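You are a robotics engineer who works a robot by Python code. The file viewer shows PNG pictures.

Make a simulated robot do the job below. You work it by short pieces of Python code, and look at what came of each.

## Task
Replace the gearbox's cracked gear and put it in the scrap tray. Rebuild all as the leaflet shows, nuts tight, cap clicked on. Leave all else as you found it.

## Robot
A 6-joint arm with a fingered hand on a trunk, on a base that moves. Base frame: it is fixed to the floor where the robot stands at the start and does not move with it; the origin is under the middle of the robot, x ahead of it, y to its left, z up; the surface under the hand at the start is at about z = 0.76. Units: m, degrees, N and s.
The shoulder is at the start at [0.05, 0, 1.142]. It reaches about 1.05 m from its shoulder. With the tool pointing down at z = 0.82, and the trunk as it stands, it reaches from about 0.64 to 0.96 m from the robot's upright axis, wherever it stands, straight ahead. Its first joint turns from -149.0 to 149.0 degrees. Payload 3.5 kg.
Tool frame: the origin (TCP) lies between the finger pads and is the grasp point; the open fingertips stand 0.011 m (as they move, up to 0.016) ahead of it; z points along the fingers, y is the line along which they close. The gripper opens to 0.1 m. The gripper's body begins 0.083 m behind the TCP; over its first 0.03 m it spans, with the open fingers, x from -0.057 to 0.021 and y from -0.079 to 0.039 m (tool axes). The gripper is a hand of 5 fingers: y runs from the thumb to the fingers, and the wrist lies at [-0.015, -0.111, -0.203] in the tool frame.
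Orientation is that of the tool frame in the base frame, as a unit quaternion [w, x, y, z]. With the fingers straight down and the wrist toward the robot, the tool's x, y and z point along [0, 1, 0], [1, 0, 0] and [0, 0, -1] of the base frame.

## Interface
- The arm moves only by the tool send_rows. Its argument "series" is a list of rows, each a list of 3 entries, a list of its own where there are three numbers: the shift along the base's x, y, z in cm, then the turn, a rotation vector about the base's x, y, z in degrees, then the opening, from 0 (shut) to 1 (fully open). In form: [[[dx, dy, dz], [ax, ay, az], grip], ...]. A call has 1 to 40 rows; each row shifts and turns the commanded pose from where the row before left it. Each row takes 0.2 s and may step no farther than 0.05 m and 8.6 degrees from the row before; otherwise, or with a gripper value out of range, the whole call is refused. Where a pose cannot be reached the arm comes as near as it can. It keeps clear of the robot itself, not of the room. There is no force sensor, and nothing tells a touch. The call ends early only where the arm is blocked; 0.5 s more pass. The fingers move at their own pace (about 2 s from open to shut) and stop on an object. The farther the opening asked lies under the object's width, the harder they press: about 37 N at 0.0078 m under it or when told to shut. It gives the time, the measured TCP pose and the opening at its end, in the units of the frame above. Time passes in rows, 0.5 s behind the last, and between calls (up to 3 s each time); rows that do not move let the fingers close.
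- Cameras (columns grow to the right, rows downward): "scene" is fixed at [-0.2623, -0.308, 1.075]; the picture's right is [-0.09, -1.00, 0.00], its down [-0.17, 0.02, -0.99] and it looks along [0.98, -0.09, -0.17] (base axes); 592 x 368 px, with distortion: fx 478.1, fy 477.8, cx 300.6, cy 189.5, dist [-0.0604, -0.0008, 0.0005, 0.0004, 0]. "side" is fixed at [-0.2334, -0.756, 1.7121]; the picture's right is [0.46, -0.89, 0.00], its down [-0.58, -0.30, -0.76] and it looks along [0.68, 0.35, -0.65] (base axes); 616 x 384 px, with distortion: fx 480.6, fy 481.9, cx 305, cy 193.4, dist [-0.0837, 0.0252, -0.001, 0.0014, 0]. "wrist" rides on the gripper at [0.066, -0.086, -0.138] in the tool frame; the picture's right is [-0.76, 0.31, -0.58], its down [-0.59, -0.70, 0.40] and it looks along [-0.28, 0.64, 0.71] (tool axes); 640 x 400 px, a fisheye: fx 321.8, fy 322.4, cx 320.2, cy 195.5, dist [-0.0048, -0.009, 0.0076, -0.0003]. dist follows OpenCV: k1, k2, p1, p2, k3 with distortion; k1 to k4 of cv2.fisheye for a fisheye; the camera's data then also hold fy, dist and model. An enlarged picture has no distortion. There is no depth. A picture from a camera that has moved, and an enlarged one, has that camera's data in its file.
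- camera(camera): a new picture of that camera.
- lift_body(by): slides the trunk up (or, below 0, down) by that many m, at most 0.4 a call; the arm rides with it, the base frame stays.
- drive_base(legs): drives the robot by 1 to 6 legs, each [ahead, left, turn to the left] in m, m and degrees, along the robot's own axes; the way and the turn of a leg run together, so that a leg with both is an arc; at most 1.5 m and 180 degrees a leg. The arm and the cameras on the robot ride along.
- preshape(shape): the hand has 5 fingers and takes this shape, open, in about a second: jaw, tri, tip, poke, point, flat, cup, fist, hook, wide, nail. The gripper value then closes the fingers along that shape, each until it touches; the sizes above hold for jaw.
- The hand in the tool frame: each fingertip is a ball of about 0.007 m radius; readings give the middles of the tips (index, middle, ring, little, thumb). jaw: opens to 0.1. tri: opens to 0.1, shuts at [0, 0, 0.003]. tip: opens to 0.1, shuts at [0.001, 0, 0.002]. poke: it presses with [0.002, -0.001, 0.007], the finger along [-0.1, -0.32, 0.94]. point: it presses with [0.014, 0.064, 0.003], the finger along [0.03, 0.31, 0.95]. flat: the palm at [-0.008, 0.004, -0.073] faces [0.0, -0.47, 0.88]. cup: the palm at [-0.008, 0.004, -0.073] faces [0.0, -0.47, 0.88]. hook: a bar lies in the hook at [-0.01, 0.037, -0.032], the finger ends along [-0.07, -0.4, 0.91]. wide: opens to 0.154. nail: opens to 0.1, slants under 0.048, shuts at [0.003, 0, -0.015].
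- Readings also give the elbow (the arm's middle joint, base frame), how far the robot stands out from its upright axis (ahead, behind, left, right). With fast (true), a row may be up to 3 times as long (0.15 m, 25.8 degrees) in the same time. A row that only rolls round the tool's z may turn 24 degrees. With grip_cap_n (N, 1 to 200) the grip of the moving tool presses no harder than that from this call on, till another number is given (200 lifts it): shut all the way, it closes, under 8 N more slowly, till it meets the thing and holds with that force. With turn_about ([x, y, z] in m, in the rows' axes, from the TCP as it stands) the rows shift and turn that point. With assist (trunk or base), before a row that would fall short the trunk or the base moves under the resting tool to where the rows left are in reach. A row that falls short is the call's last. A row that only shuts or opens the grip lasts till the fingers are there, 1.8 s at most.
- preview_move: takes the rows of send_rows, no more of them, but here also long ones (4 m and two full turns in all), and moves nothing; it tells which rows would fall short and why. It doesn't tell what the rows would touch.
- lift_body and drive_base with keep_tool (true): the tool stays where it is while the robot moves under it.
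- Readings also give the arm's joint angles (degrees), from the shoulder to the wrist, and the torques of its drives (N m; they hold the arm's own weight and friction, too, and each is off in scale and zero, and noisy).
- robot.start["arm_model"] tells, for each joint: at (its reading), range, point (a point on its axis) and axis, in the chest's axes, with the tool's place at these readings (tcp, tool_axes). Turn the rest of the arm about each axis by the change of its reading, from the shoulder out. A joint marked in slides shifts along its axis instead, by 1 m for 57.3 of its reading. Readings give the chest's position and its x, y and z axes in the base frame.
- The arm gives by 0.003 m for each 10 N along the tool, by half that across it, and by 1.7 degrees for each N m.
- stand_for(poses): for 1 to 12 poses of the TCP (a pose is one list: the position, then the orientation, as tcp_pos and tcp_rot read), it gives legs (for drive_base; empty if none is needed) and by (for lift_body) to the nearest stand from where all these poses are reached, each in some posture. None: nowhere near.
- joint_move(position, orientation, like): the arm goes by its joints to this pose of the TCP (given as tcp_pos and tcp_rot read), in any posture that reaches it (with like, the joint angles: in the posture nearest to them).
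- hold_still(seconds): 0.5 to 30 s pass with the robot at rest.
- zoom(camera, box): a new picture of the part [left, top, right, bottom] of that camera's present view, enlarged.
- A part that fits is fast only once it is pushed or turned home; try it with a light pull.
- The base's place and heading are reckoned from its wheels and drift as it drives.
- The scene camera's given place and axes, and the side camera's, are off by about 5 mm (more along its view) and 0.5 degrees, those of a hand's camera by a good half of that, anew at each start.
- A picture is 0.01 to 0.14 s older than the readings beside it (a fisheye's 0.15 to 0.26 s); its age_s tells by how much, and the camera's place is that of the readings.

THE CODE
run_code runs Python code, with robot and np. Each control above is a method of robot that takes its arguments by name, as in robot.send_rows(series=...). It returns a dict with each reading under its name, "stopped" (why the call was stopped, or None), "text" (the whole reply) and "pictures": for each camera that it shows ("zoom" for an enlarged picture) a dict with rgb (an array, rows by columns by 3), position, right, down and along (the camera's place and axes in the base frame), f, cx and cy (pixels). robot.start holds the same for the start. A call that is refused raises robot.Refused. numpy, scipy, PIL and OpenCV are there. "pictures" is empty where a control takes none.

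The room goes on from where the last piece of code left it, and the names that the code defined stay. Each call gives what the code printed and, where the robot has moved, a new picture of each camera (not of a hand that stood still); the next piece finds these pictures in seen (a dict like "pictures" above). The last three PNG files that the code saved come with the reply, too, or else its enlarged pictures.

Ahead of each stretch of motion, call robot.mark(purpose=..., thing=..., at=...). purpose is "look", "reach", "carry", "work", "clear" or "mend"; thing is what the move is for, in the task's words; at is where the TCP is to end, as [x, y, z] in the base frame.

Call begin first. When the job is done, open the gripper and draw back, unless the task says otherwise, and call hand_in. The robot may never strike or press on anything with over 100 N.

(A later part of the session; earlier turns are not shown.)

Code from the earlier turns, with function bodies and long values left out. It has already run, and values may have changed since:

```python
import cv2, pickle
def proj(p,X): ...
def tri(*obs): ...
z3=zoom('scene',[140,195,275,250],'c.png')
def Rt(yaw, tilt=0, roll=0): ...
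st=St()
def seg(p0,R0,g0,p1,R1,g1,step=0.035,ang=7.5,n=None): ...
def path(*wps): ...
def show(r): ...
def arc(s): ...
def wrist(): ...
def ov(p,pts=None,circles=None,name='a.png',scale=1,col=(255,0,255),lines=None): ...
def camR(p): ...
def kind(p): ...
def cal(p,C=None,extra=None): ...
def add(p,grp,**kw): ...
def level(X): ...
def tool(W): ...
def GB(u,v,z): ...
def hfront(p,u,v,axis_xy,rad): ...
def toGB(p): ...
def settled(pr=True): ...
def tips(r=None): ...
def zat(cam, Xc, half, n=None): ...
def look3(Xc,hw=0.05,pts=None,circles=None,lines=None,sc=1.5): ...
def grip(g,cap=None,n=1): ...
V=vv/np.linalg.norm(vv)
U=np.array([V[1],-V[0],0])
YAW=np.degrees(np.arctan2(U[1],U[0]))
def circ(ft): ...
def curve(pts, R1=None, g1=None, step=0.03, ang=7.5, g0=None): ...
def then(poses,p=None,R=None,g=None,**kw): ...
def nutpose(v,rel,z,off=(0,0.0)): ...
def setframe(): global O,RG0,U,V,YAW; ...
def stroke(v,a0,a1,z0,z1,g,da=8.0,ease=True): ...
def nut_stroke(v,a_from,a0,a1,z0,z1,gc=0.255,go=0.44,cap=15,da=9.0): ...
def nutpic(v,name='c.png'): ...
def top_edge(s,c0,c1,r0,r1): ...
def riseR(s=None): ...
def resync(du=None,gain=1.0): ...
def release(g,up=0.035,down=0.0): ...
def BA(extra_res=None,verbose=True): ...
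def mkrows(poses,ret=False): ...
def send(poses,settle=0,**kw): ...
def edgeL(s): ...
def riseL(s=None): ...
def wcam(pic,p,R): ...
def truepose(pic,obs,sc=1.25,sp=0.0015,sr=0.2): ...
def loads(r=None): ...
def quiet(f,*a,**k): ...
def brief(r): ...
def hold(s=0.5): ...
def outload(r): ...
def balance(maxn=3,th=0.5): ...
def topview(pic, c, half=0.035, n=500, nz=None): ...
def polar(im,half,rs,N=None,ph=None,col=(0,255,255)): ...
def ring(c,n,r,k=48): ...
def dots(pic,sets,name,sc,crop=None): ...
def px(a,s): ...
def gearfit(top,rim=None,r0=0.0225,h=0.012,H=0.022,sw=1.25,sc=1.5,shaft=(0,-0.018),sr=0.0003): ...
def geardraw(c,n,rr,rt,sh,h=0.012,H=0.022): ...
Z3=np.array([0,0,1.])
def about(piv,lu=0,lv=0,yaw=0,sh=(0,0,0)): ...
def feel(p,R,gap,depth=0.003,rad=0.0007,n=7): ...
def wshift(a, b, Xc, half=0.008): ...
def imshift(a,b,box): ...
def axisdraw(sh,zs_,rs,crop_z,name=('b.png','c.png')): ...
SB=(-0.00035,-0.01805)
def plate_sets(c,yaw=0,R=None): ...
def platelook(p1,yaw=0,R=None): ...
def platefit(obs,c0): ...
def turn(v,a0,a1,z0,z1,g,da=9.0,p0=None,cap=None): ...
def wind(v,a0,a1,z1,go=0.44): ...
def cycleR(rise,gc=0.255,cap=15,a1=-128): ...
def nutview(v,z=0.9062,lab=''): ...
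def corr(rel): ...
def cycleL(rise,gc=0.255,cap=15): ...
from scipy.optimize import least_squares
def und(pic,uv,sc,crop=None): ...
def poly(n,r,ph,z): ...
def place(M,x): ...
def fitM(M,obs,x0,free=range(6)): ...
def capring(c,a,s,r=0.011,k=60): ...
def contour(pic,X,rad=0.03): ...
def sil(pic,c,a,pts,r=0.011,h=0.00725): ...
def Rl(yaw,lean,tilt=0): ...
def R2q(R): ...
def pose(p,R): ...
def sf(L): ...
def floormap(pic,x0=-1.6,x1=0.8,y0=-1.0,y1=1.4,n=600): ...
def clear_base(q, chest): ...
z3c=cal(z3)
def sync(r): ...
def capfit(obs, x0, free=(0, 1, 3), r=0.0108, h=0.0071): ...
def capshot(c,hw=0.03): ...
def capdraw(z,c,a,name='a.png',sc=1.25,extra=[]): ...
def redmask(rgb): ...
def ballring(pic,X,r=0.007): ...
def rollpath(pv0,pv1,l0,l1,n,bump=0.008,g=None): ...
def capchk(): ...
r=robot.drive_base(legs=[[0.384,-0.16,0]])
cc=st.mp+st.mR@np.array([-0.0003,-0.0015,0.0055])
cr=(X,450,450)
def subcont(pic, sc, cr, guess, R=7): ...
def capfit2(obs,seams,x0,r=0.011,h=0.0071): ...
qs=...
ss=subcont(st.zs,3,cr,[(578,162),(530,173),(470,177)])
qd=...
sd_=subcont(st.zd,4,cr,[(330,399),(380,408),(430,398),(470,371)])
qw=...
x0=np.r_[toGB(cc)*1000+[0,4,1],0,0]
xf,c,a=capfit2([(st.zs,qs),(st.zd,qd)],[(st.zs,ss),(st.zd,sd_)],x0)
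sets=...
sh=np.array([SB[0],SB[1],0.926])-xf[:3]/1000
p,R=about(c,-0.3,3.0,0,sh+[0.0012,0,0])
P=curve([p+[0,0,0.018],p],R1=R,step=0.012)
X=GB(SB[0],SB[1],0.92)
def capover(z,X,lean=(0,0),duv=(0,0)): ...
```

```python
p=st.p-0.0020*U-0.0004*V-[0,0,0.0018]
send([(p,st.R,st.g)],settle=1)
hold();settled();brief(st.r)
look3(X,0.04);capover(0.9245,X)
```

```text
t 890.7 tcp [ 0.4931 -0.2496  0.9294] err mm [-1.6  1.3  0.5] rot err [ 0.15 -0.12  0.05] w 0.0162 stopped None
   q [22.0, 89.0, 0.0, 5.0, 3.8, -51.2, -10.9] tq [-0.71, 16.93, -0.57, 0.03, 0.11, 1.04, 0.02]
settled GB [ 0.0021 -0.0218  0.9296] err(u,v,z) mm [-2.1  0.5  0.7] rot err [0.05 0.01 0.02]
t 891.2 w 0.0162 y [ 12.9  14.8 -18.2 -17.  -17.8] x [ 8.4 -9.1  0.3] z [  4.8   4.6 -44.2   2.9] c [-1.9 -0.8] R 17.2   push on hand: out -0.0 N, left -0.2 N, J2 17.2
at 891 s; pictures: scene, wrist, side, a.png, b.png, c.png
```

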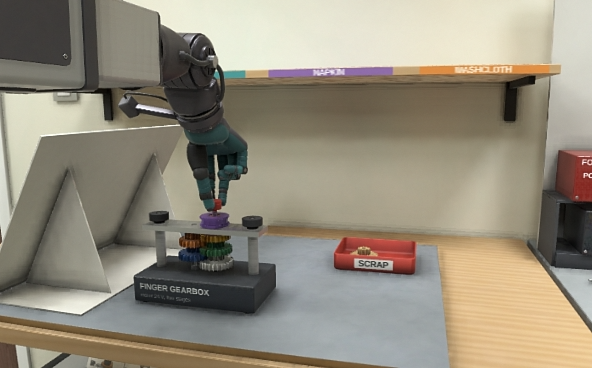

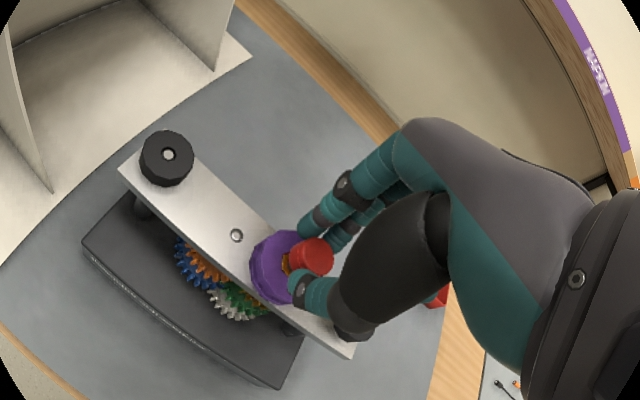

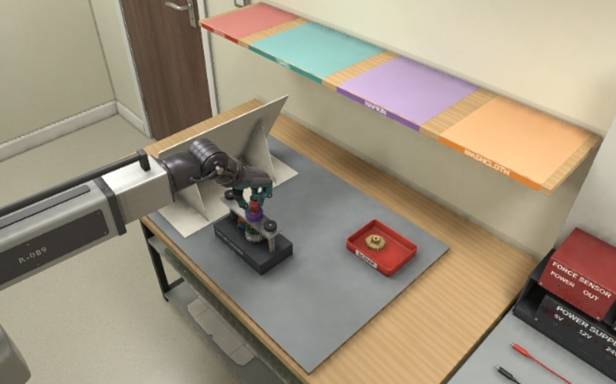

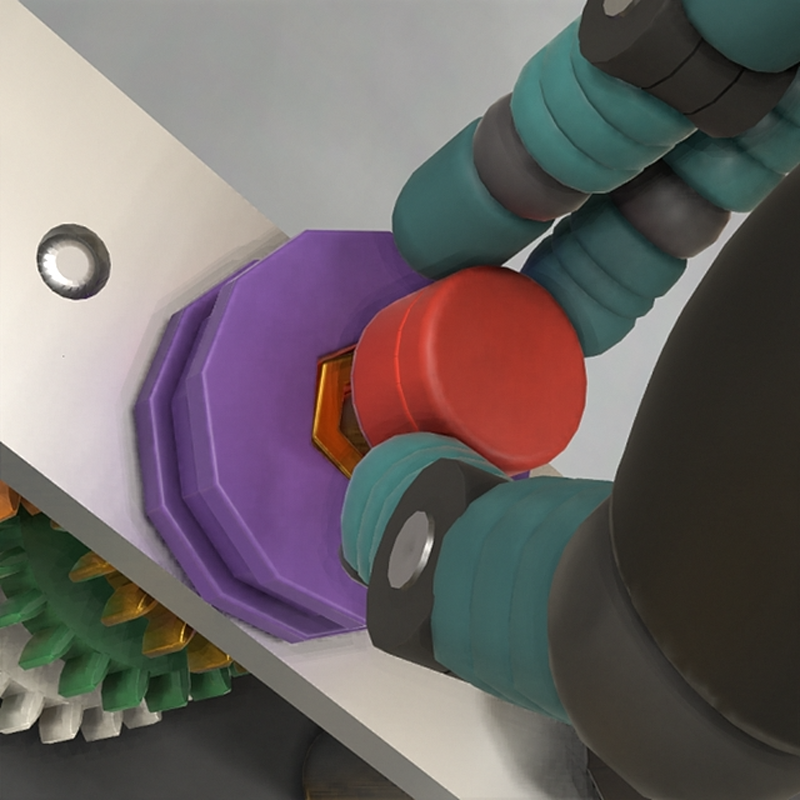

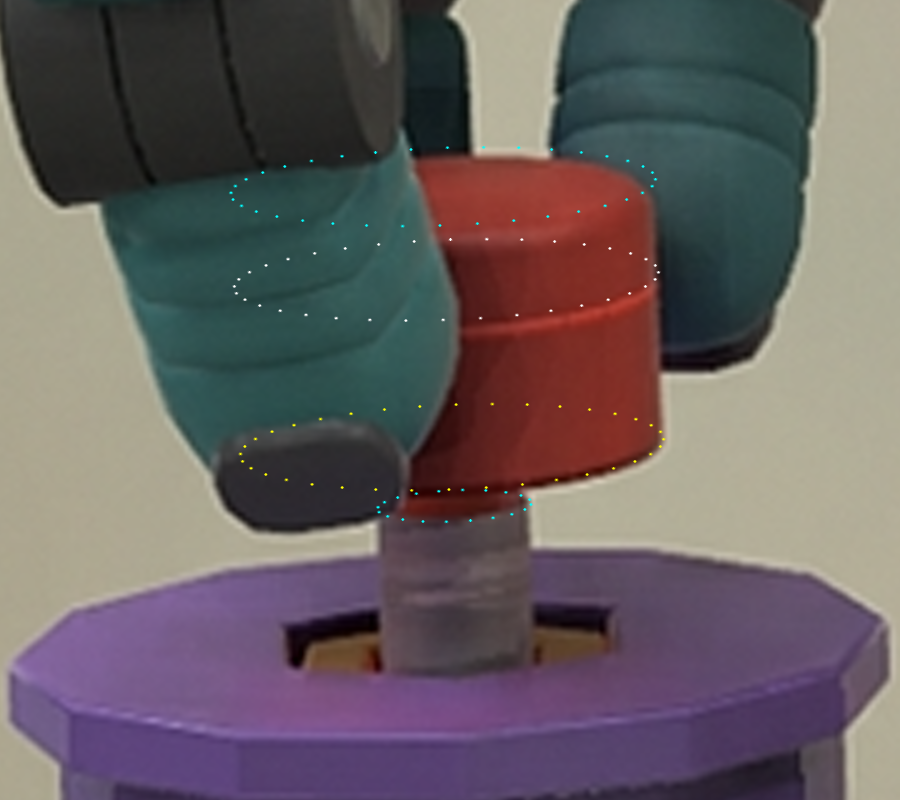

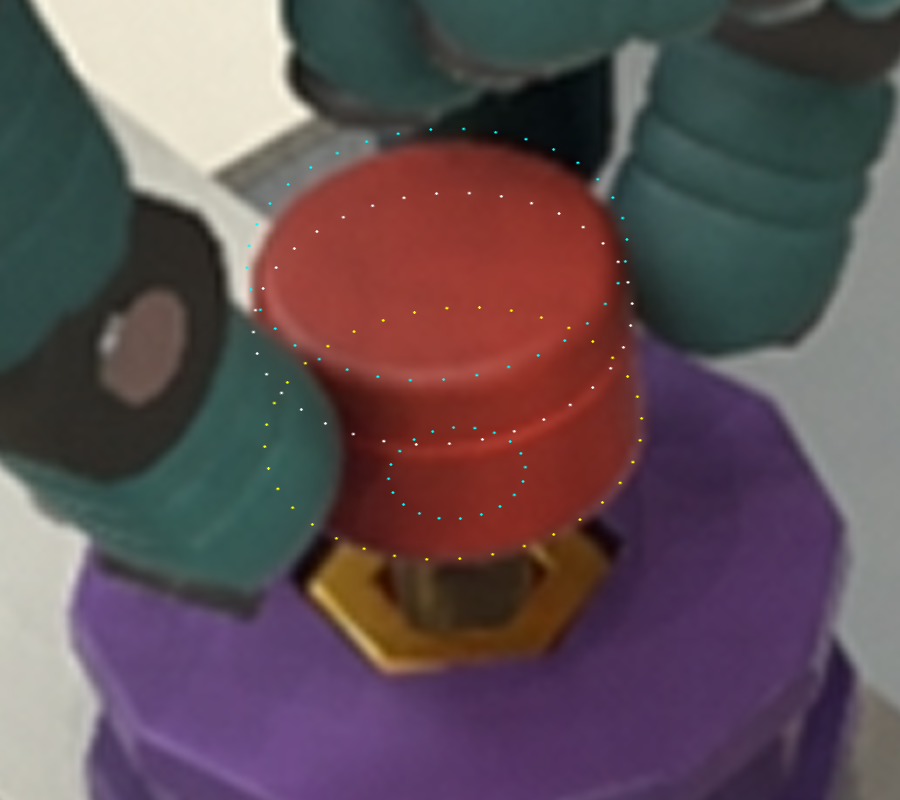

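```python
robot.mark(purpose='carry',thing='cap',at=list(map(float,st.p-[0,0,0.009])))
r=send(seg(st.p,st.R,st.g,st.p-[0,0,0.006],st.R,st.g,n=5),settle=1);brief(r)
hold();settled();brief(st.r)
X=GB(SB[0],SB[1],0.916)
look3(X,0.04);capover(0.9182,X)
```

```text
t 892.7 tcp [ 0.4944 -0.2494  0.9246] err mm [-0.3  1.5  1.7] rot err [ 0.15 -0.12  0.05] w 0.0162 stopped None
   q [22.0, 88.6, 0.0, 5.1, 3.9, -50.8, -11.0] tq [-0.8, 16.75, -0.51, 0.44, 0.12, 1.17, 0.06]
t 892.7 w 0.0162 y [ 12.5  14.8 -18.2 -17.  -17.8] x [ 9.  -9.1  0.3] z [  3.2   4.6 -44.2   2.9] c [-1.9 -0.8] R 17.2   push on hand: out -0.9 N, left -0.2 N, J2 16.8
settled GB [ 0.0031 -0.0228  0.9252] err(u,v,z) mm [-1.  -0.5  2.3] rot err [ 0.04 -0.09  0.08]
t 893.2 w 0.0162 y [ 12.5  14.8 -18.2 -17.  -17.8] x [ 9.  -9.1  0.3] z [  3.2   4.6 -44.2   2.9] c [-1.9 -0.8] R 17.2   push on hand: out -0.7 N, left -0.2 N, J2 17.2
at 893 s; pictures: scene, wrist, side, a.png, b.png, c.png
```

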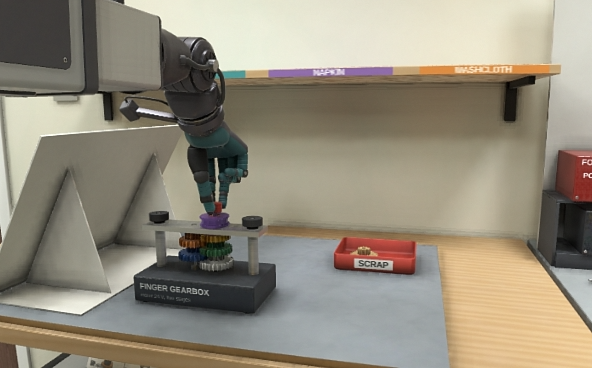

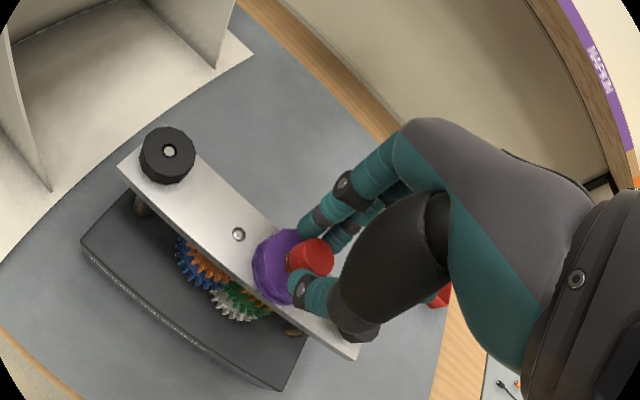

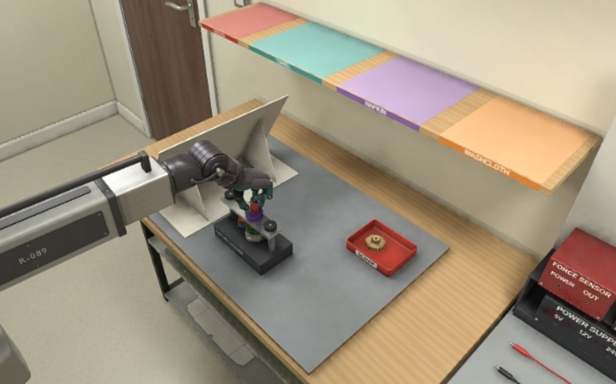

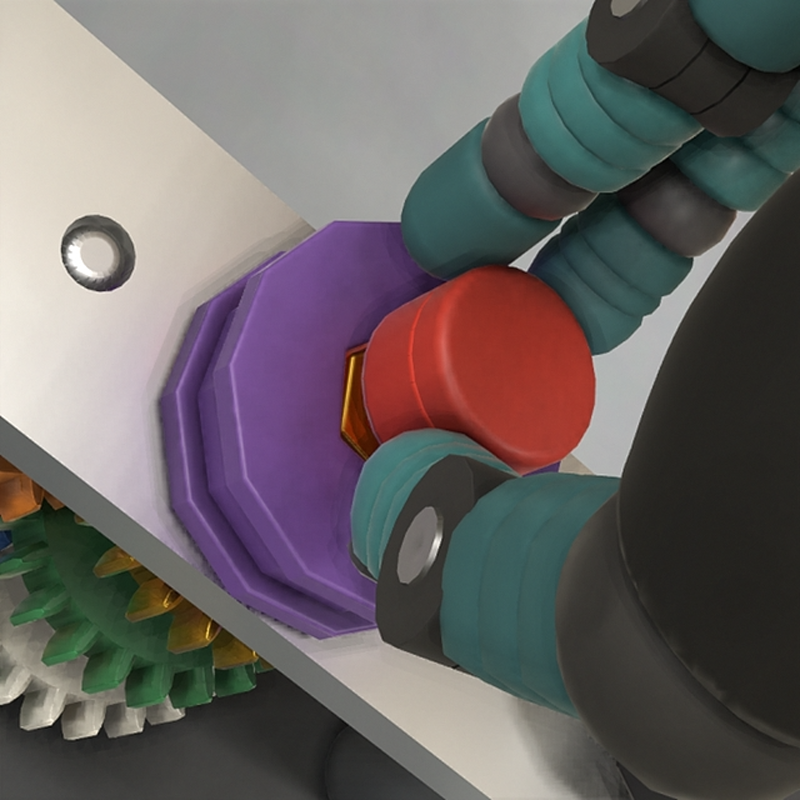

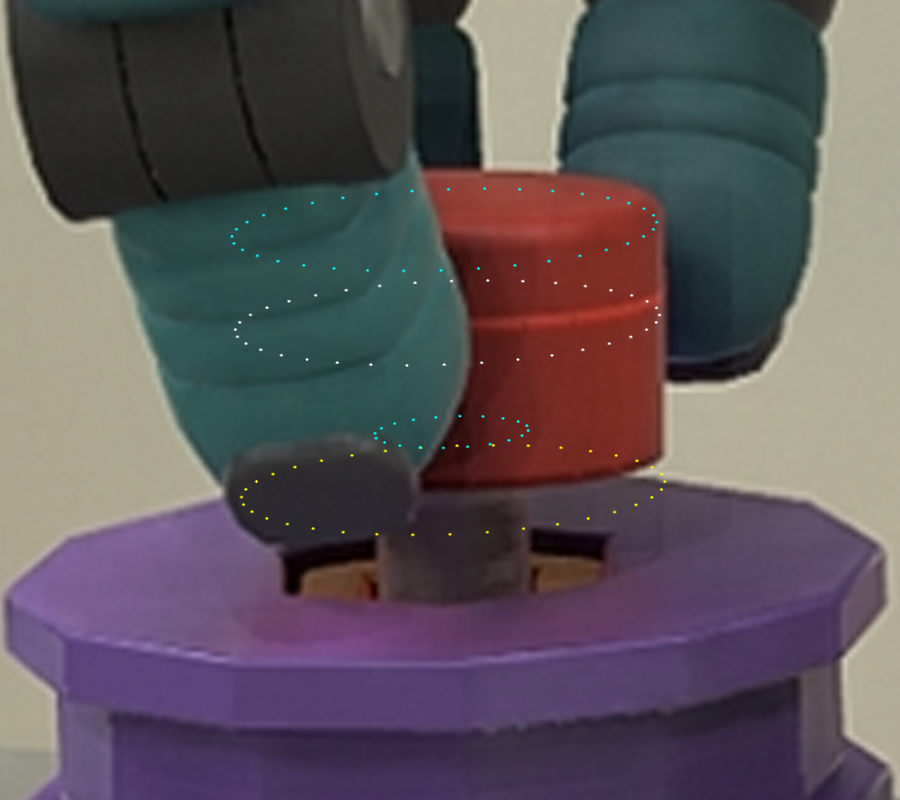

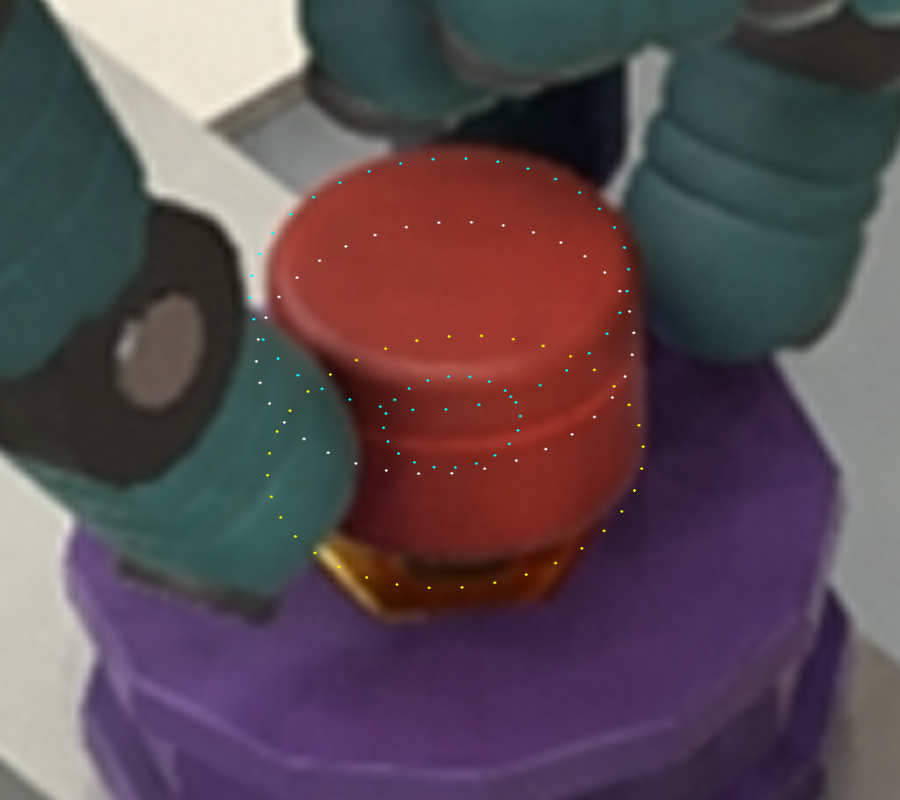

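```python
p=st.p-0.0009*U
r=send([(p,st.R,st.g)]+seg(p,st.R,st.g,p-[0,0,0.003],st.R,st.g,n=3),settle=1);brief(r)
hold();settled();brief(st.r)
look3(X,0.04);capover(0.9160,X)
```

```text
t 894.2 tcp [ 0.4929 -0.2493  0.922 ] err mm [-1.   1.3  2.1] rot err [ 0.15 -0.12  0.05] w 0.0162 stopped None
   q [22.1, 88.2, 0.0, 5.0, 3.9, -50.4, -11.0] tq [-0.62, 16.95, -0.7, -1.52, 0.02, 0.68, 0.03]
t 894.2 w 0.0162 y [ 12.5  14.8 -18.2 -17.  -17.8] x [ 9.  -9.1  0.3] z [  3.2   4.6 -44.2   2.9] c [-1.9 -0.8] R 17.2   push on hand: out 0.9 N, left 0.0 N, J2 16.9
settled GB [ 0.0013 -0.0221  0.9216] err(u,v,z) mm [-2.   0.2  1.7] rot err [ 0.07 -0.13  0.11]
t 894.7 w 0.0159 y [ 12.5  14.8 -18.2 -17.  -17.8] x [ 9.  -9.1  0.3] z [  3.2   4.6 -44.2   2.9] c [-1.9 -0.8] R 17.2   push on hand: out 0.8 N, left 0.3 N, J2 16.6
at 895 s; pictures: scene, wrist, side, a.png, b.png, c.png
```

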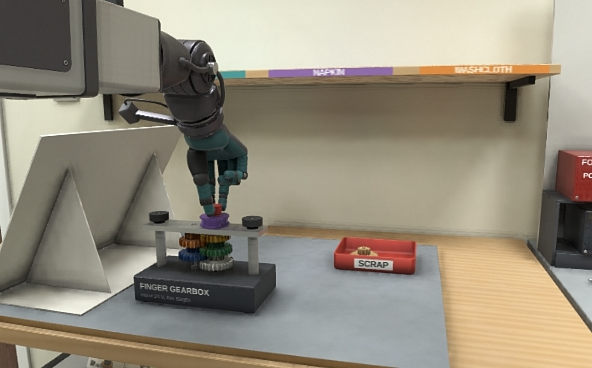

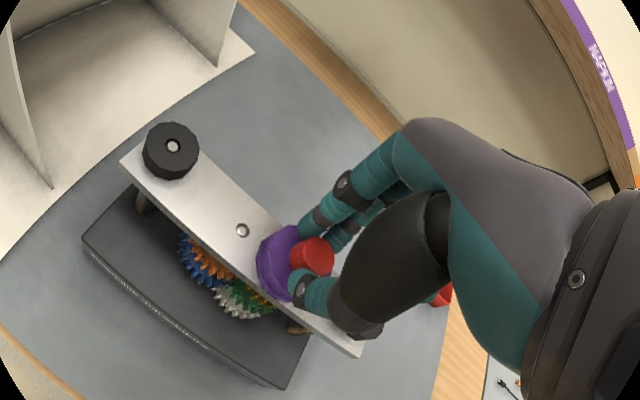

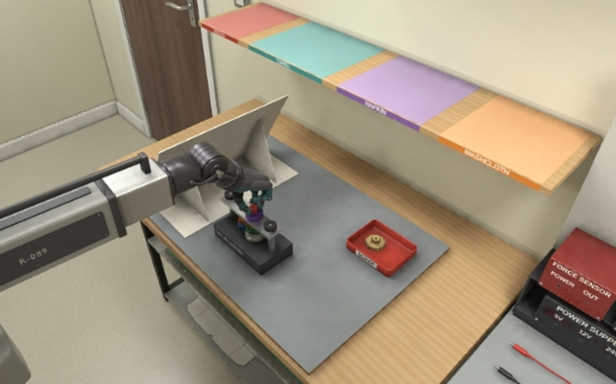

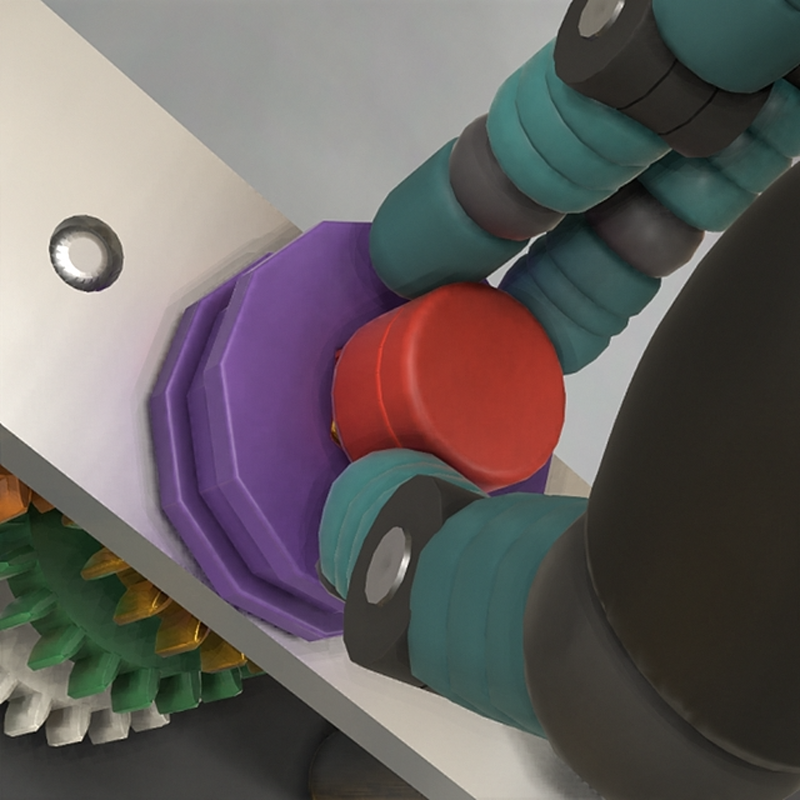

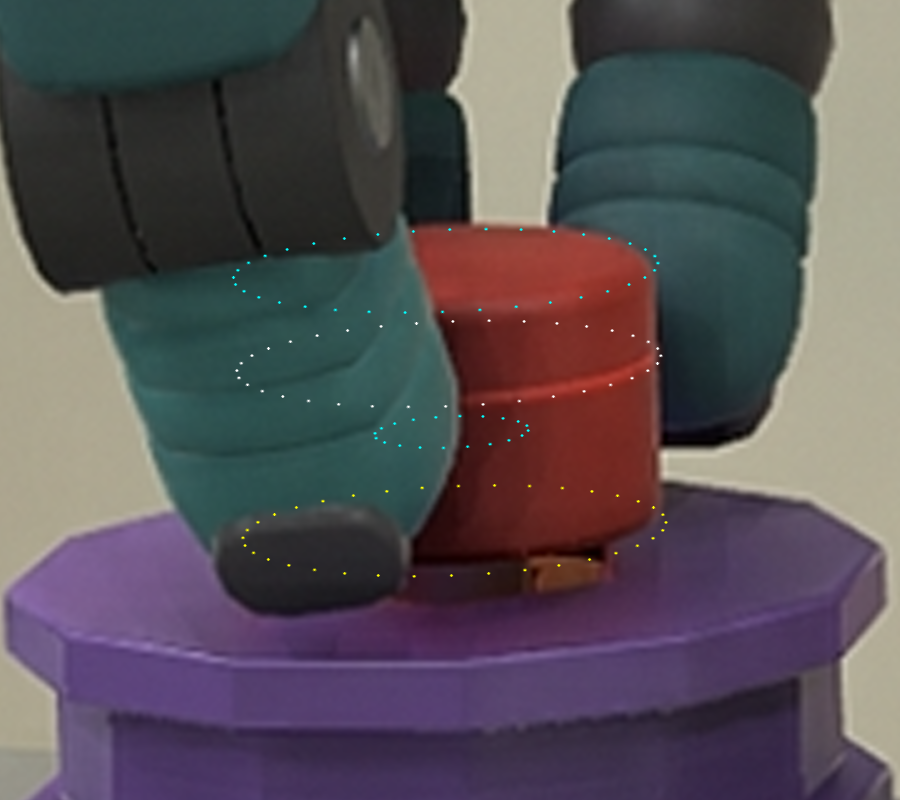

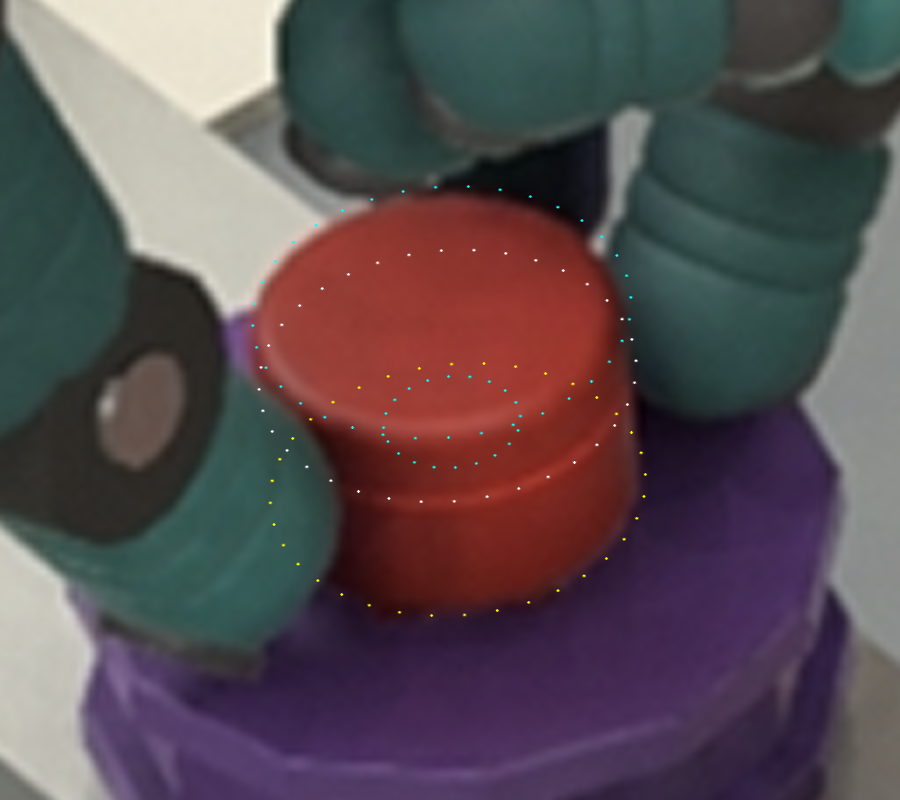

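```python
p=st.p-[0,0,0.0015]
send([(p,st.R,st.g)],settle=1);brief(st.r)
robot.mark(purpose='clear',thing='cap',at=list(map(float,p+[0,0,0.026])))
RK=Rt(YAW+4,tilt=0)
P=[(p,st.R,0.36)]+seg(p,st.R,0.36,p+[0,0,0.026],RK,0.4,n=3)
send(P)
r=robot.preshape(shape='poke');st.r=r;st.g=1.0;print(r['fingertips'],r['width'])
hold();settled();T=tips();print(np.array([toGB(t) for t in T]))
X=GB(SB[0],SB[1],0.924)
look3(X,0.05)
c=GB(SB[0],SB[1],0.9145)
sets=[(capring(c,-Z3,-0.007,0.011,36),(0,255,255)),(capring(c,-Z3,-0.002,0.011,36),(255,255,255)),(capring(c,-Z3,0.007,0.011,36),(255,255,0))]
dots(st.zs,sets,'b.png',3.5,(X,450,400));dots(st.zd,sets,'c.png',5,(X,450,400));dots(z3c,sets,'a.png',3.5*st.zs['f']/z3['f'],(X,450,400))
```

```text
t 895.2 tcp [ 0.4915 -0.2488  0.9202] err mm [-2.4  1.8  1.8] rot err [ 0.15 -0.12  0.05] w 0.016 stopped None
   q [22.1, 88.1, 0.0, 4.9, 3.9, -50.2, -11.1] tq [-0.67, 15.61, -0.6, -2.08, 0.03, 0.62, 0.01]
t 895.2 w 0.016 y [ 13.4  14.8 -18.2 -17.  -17.8] x [ 9.3 -9.1  0.3] z [  4.1   4.6 -44.2   2.9] c [-1.  -0.5] R 17.3   push on hand: out 1.4 N, left -0.0 N, J2 15.6
t 897.5 tcp [ 0.4933 -0.2503  0.9451] err mm [-0.6  0.3  0.7] rot err [ 0.05 -0.25  0.17] w 0.039 stopped None
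   q [23.0, 90.7, 0.0, 5.2, 6.7, -54.1, -11.0] tq [-0.84, 17.11, -0.62, 0.66, 0.16, 0.99, 0.03]
[[0.0021, 0.0067, 0.0027], [-0.0079, -0.0096, -0.0289], [-0.0241, -0.0147, -0.0364], [-0.0359, -0.0135, -0.0407], [0.011, 0.0013, -0.0365]] 0.0001
settled GB [ 0.0019 -0.0232  0.9463] err(u,v,z) mm [-1.4 -0.9  1.9] rot err [-0.03 -0.18  0.24]
[[ 0.0044 -0.0197  0.9461]
 [-0.0085 -0.0334  0.9784]
 [-0.0129 -0.0486  0.9869]
 [-0.0114 -0.0593  0.9937]
 [-0.0021 -0.0164  0.9849]]
at 900 s; pictures: scene, wrist, side, b.png, c.png, a.png
```

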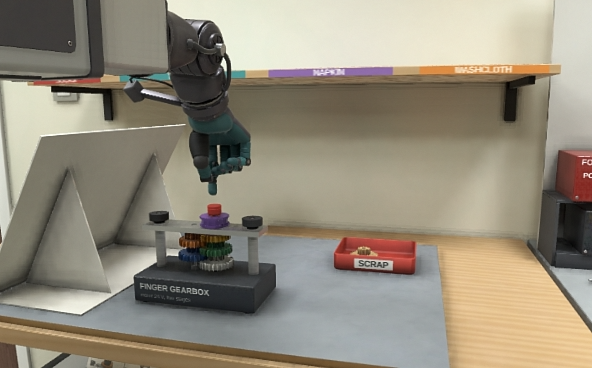

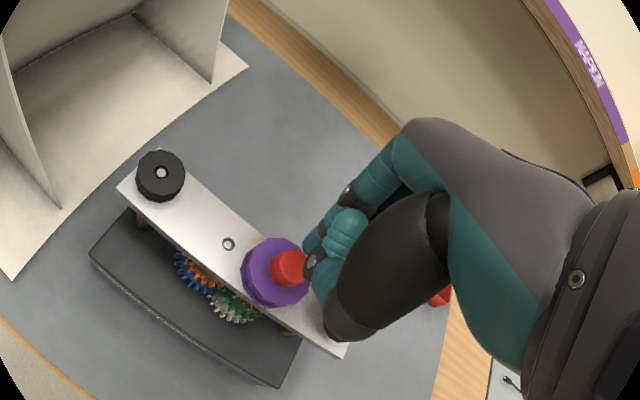

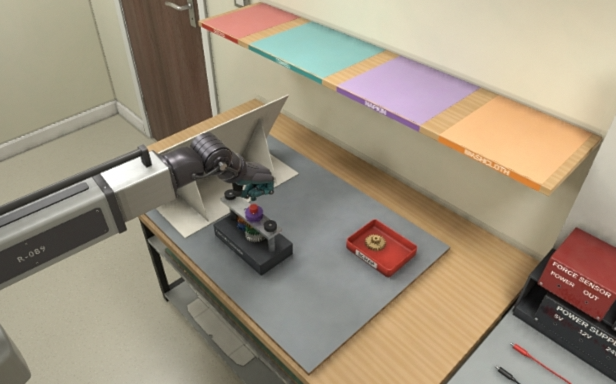

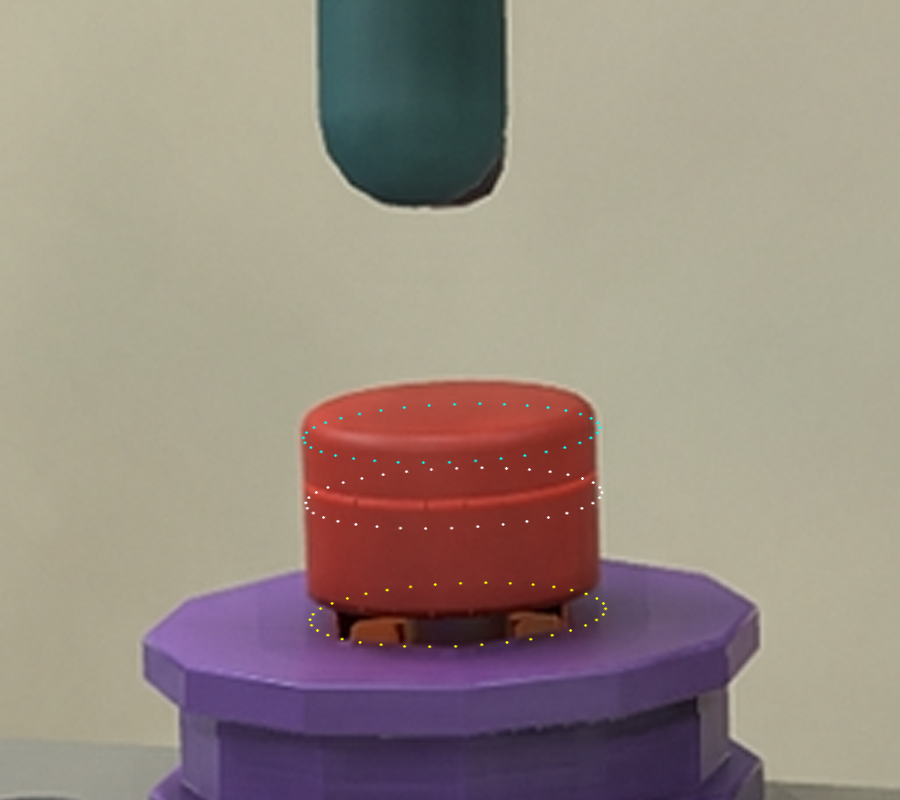

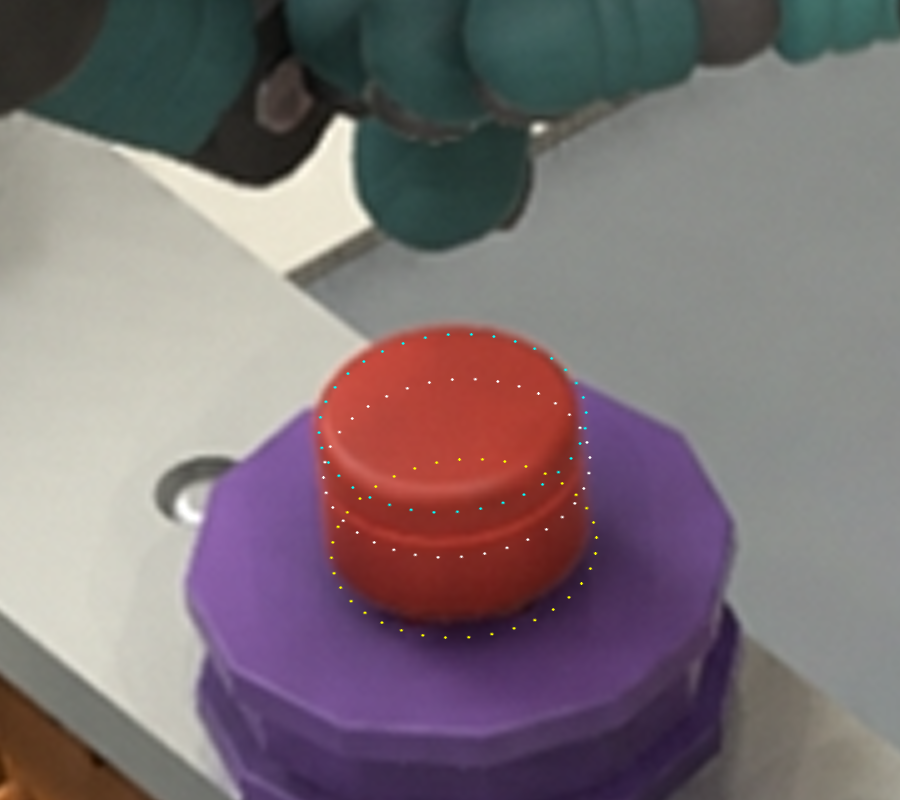

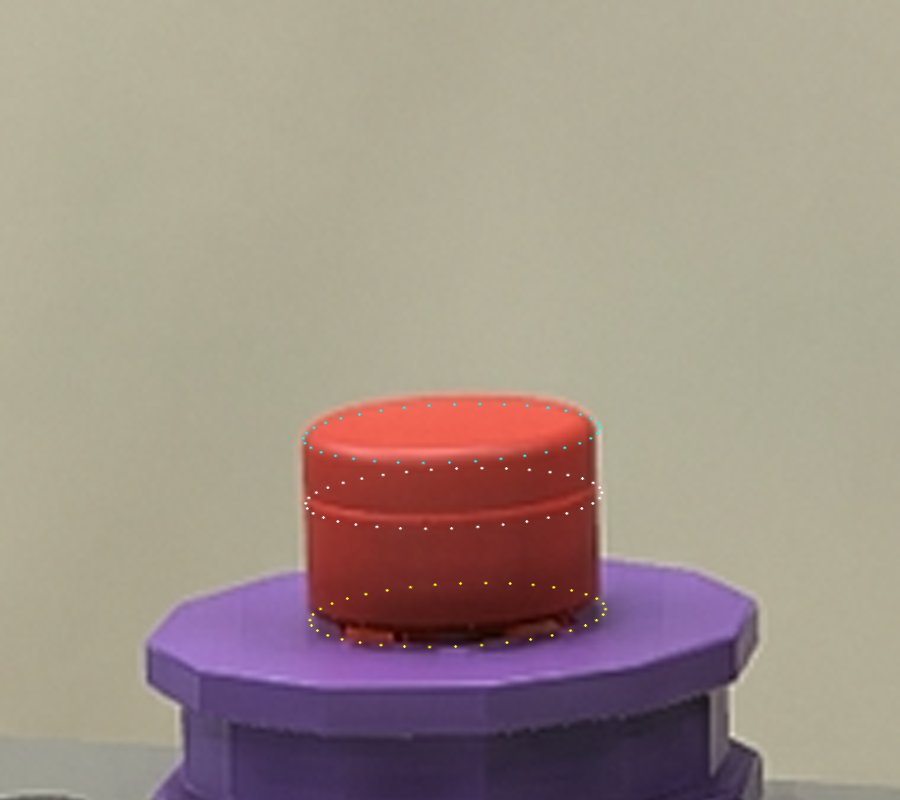

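```python
crb=(X,450,400)
Ft,res=tri((st.zs,*und(st.zs,(412,114),3.5,crb)),(st.zd,*und(st.zd,(440,166),5,crb)));print(toGB(Ft),res)
def seam(z=None):
    # height of the cap's top against the start picture (mm)
    z=z or zat('scene',GB(SB[0],SB[1],0.915),0.078);out=[]
    for p in (z,z3c):
        n=np.array([0.41,-0.91,0]);rgt=n[0]*U+n[1]*V;tw=p['position']-GB(*SB,0.91);tw[2]=0;tw/=np.linalg.norm(tw);rgt=np.cross(Z3,tw)
        zz=np.linspace(0.9135,0.9215,161);prof=0
        for an in np.radians(np.arange(-50,51,4)):
            Xs=GB(*SB,0)+0.011*(np.cos(an)*tw+np.sin(an)*rgt)+zz[:,None]*Z3
            m=proj(p,Xs).astype(np.float32);prof=prof+cv2.remap(p['rgb'][...,0].astype(np.float32),m[None,:,0],m[None,:,1],cv2.INTER_CUBIC)[0]
        d=prof-cv2.GaussianBlur(prof[None],(0,0),14)[0];k=np.argmax(d[20:120])+20;out.append(zz[k])
    print('seam z',np.round(out,4),'above start mm',round((out[0]-out[1])*1000,2));return z
seam();
tgt=GB(SB[0]-0.0002,SB[1],0.9232+0.007)
p=st.p+(tgt-Ft)+0.0003*V
robot.mark(purpose='work',thing='cap',at=list(map(float,p-[0,0,0.005])))
P=path(dict(p=p+[0,0,0.005],n=2),dict(p=p-[0,0,0.002],n=3))
r=send(P,settle=1);brief(r);st.pk=p
X=GB(SB[0],SB[1],0.922)
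look3(X,0.05);seam(st.zs)
dots(st.zs,sets,'b.png',3.5,(X,450,400));dots(st.zd,sets,'c.png',5,(X,450,400))
```

```text
[ 0.0034 -0.0142  0.945 ] [0.0002, 0.0002]
seam z [0.9183 0.9173] above start mm 1.0
t 901.0 tcp [ 0.4871 -0.2533  0.9323] err mm [-1.9 -0.6  4.7] rot err [ 0.03 -0.41  0.17] w 0.0001 stopped None
   q [23.4, 89.2, 0.0, 5.0, 7.2, -52.5, -11.7] tq [-0.39, 12.61, -0.69, -1.69, -0.14, -0.02, -0.05]
t 901.0 w 0.0001 y [  1.6 -11.  -16.5 -15.9  -3.4] x [ 3.5 -9.4  7.1] z [  0.2 -32.2 -40.7 -38.6] c [-1.7 -6. ] R 9.2   push on hand: out 1.5 N, left 0.4 N, J2 12.6
seam z [0.9182 0.9173] above start mm 0.85
at 901 s; pictures: scene, wrist, side, a.png, b.png, c.png
```

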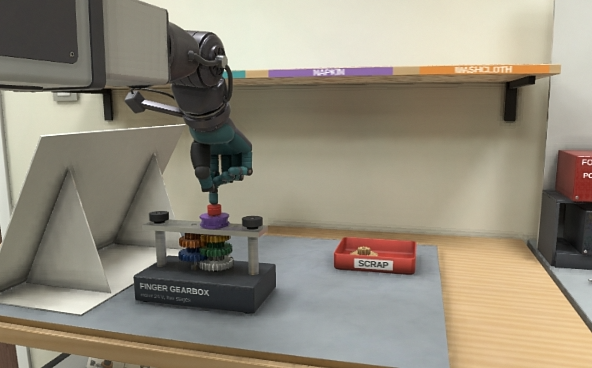

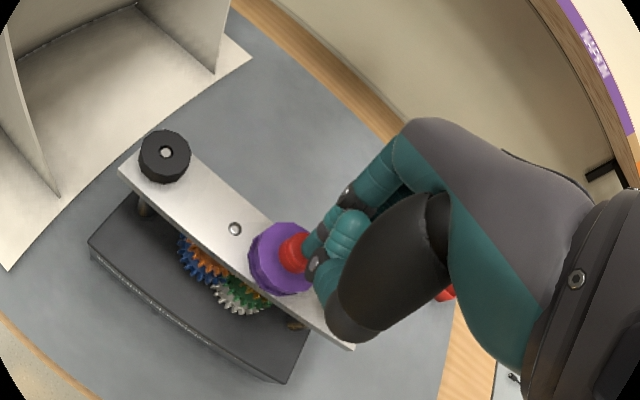

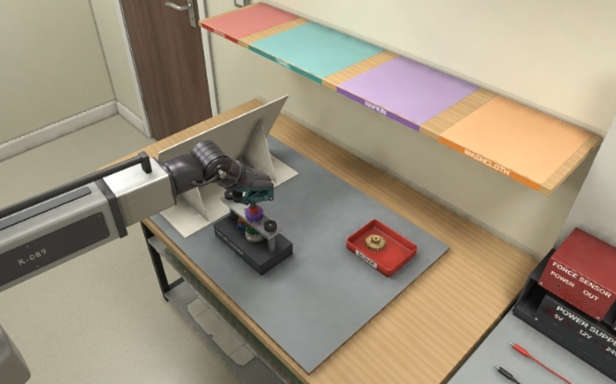

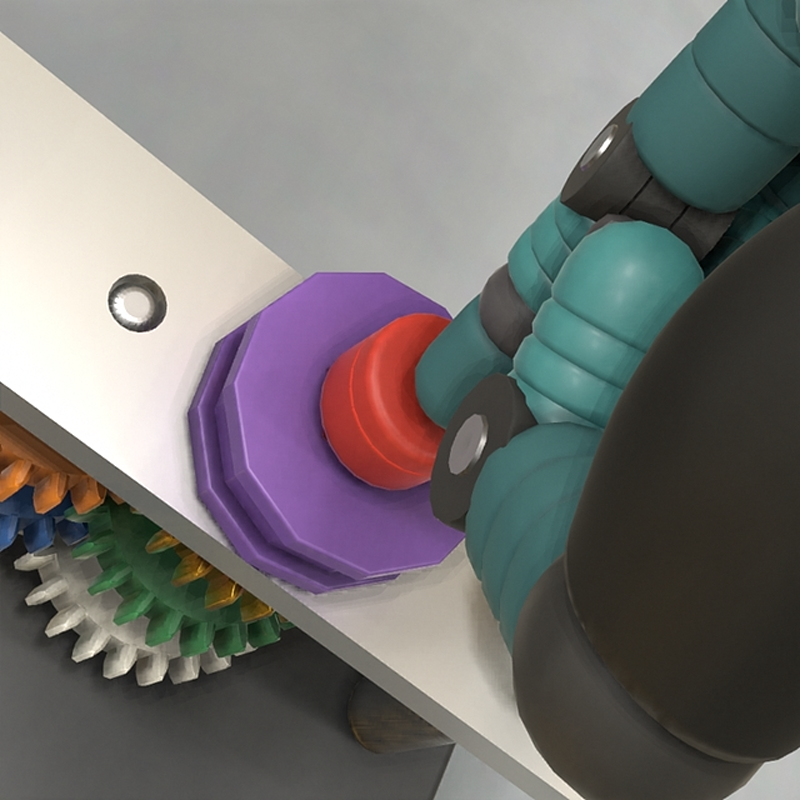

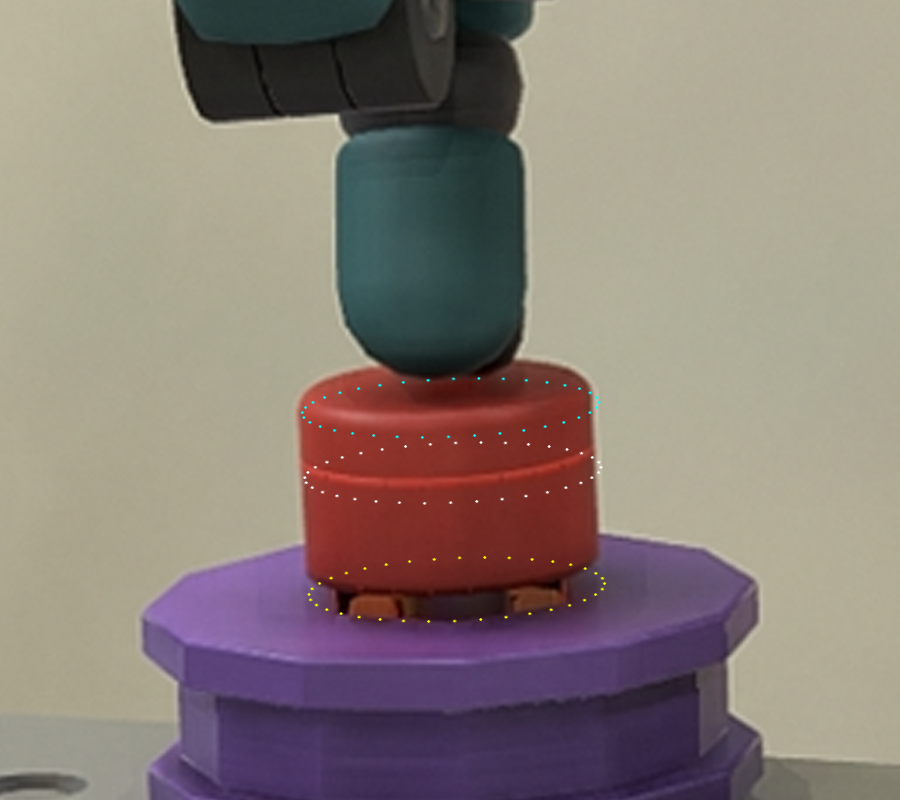

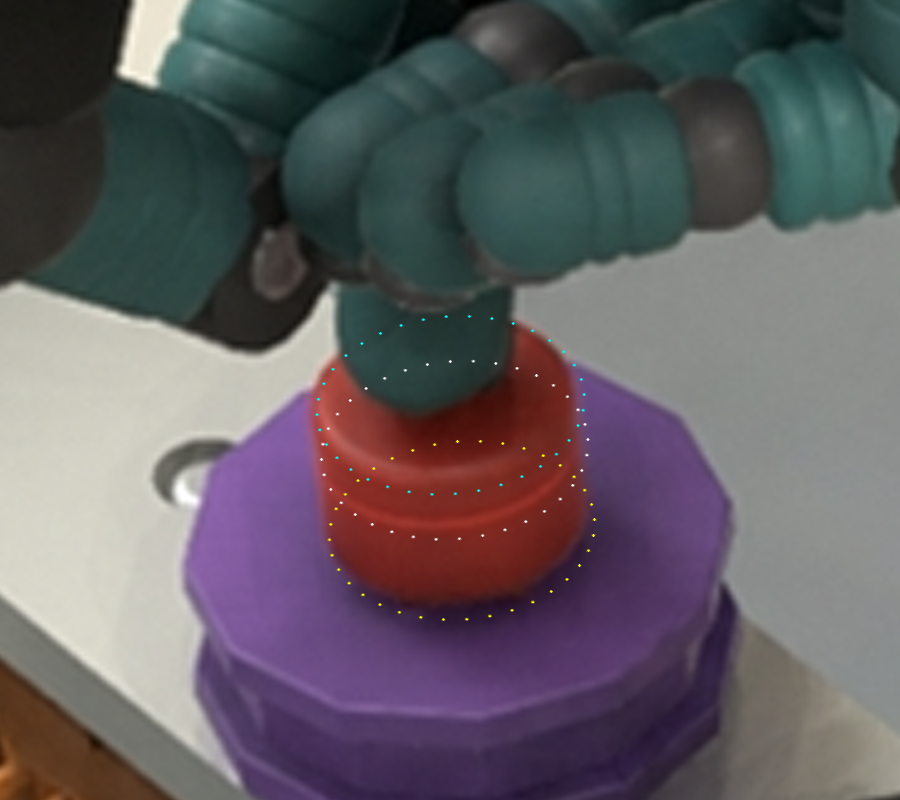

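```python
for k in range(5):
    r=quiet(send,[(st.p-[0,0,0.0016]-(0.0005*V if k==0 else 0),st.R,st.g)])
    F=(17.2-r['joint torques'][1])/0.68
    print('F %.0f N'%F,r['tcp_pos'],r['fingertips'][0],r['joint torques'])
    z=zat('scene',GB(SB[0],SB[1],0.915),0.078)
    import io,contextlib
    b=io.StringIO()
    with contextlib.redirect_stdout(b): seam(z)
    print(b.getvalue().strip());dz=float(b.getvalue().split()[-1])
    if dz<0.25 or F>30: break
look3(X,0.05)
dots(st.zs,sets,'b.png',3.5,(X,450,400));dots(st.zd,sets,'c.png',5,(X,450,400))
```

```text
F 10 N [0.4882, -0.2535, 0.9309] [0.0035, 0.001, -0.0001] [0.91, 10.28, -0.76, -2.04, -0.55, -0.35, -0.17]
seam z [0.9178 0.9173] above start mm 0.5
F 14 N [0.488, -0.2525, 0.9309] [0.0027, 0.0022, 0.0008] [-0.1, 7.78, -0.64, -2.31, -0.44, -0.83, -0.17]
seam z [0.9172 0.9173] above start mm -0.15
at 902 s; pictures: scene, wrist, side, a.png, b.png, c.png
```

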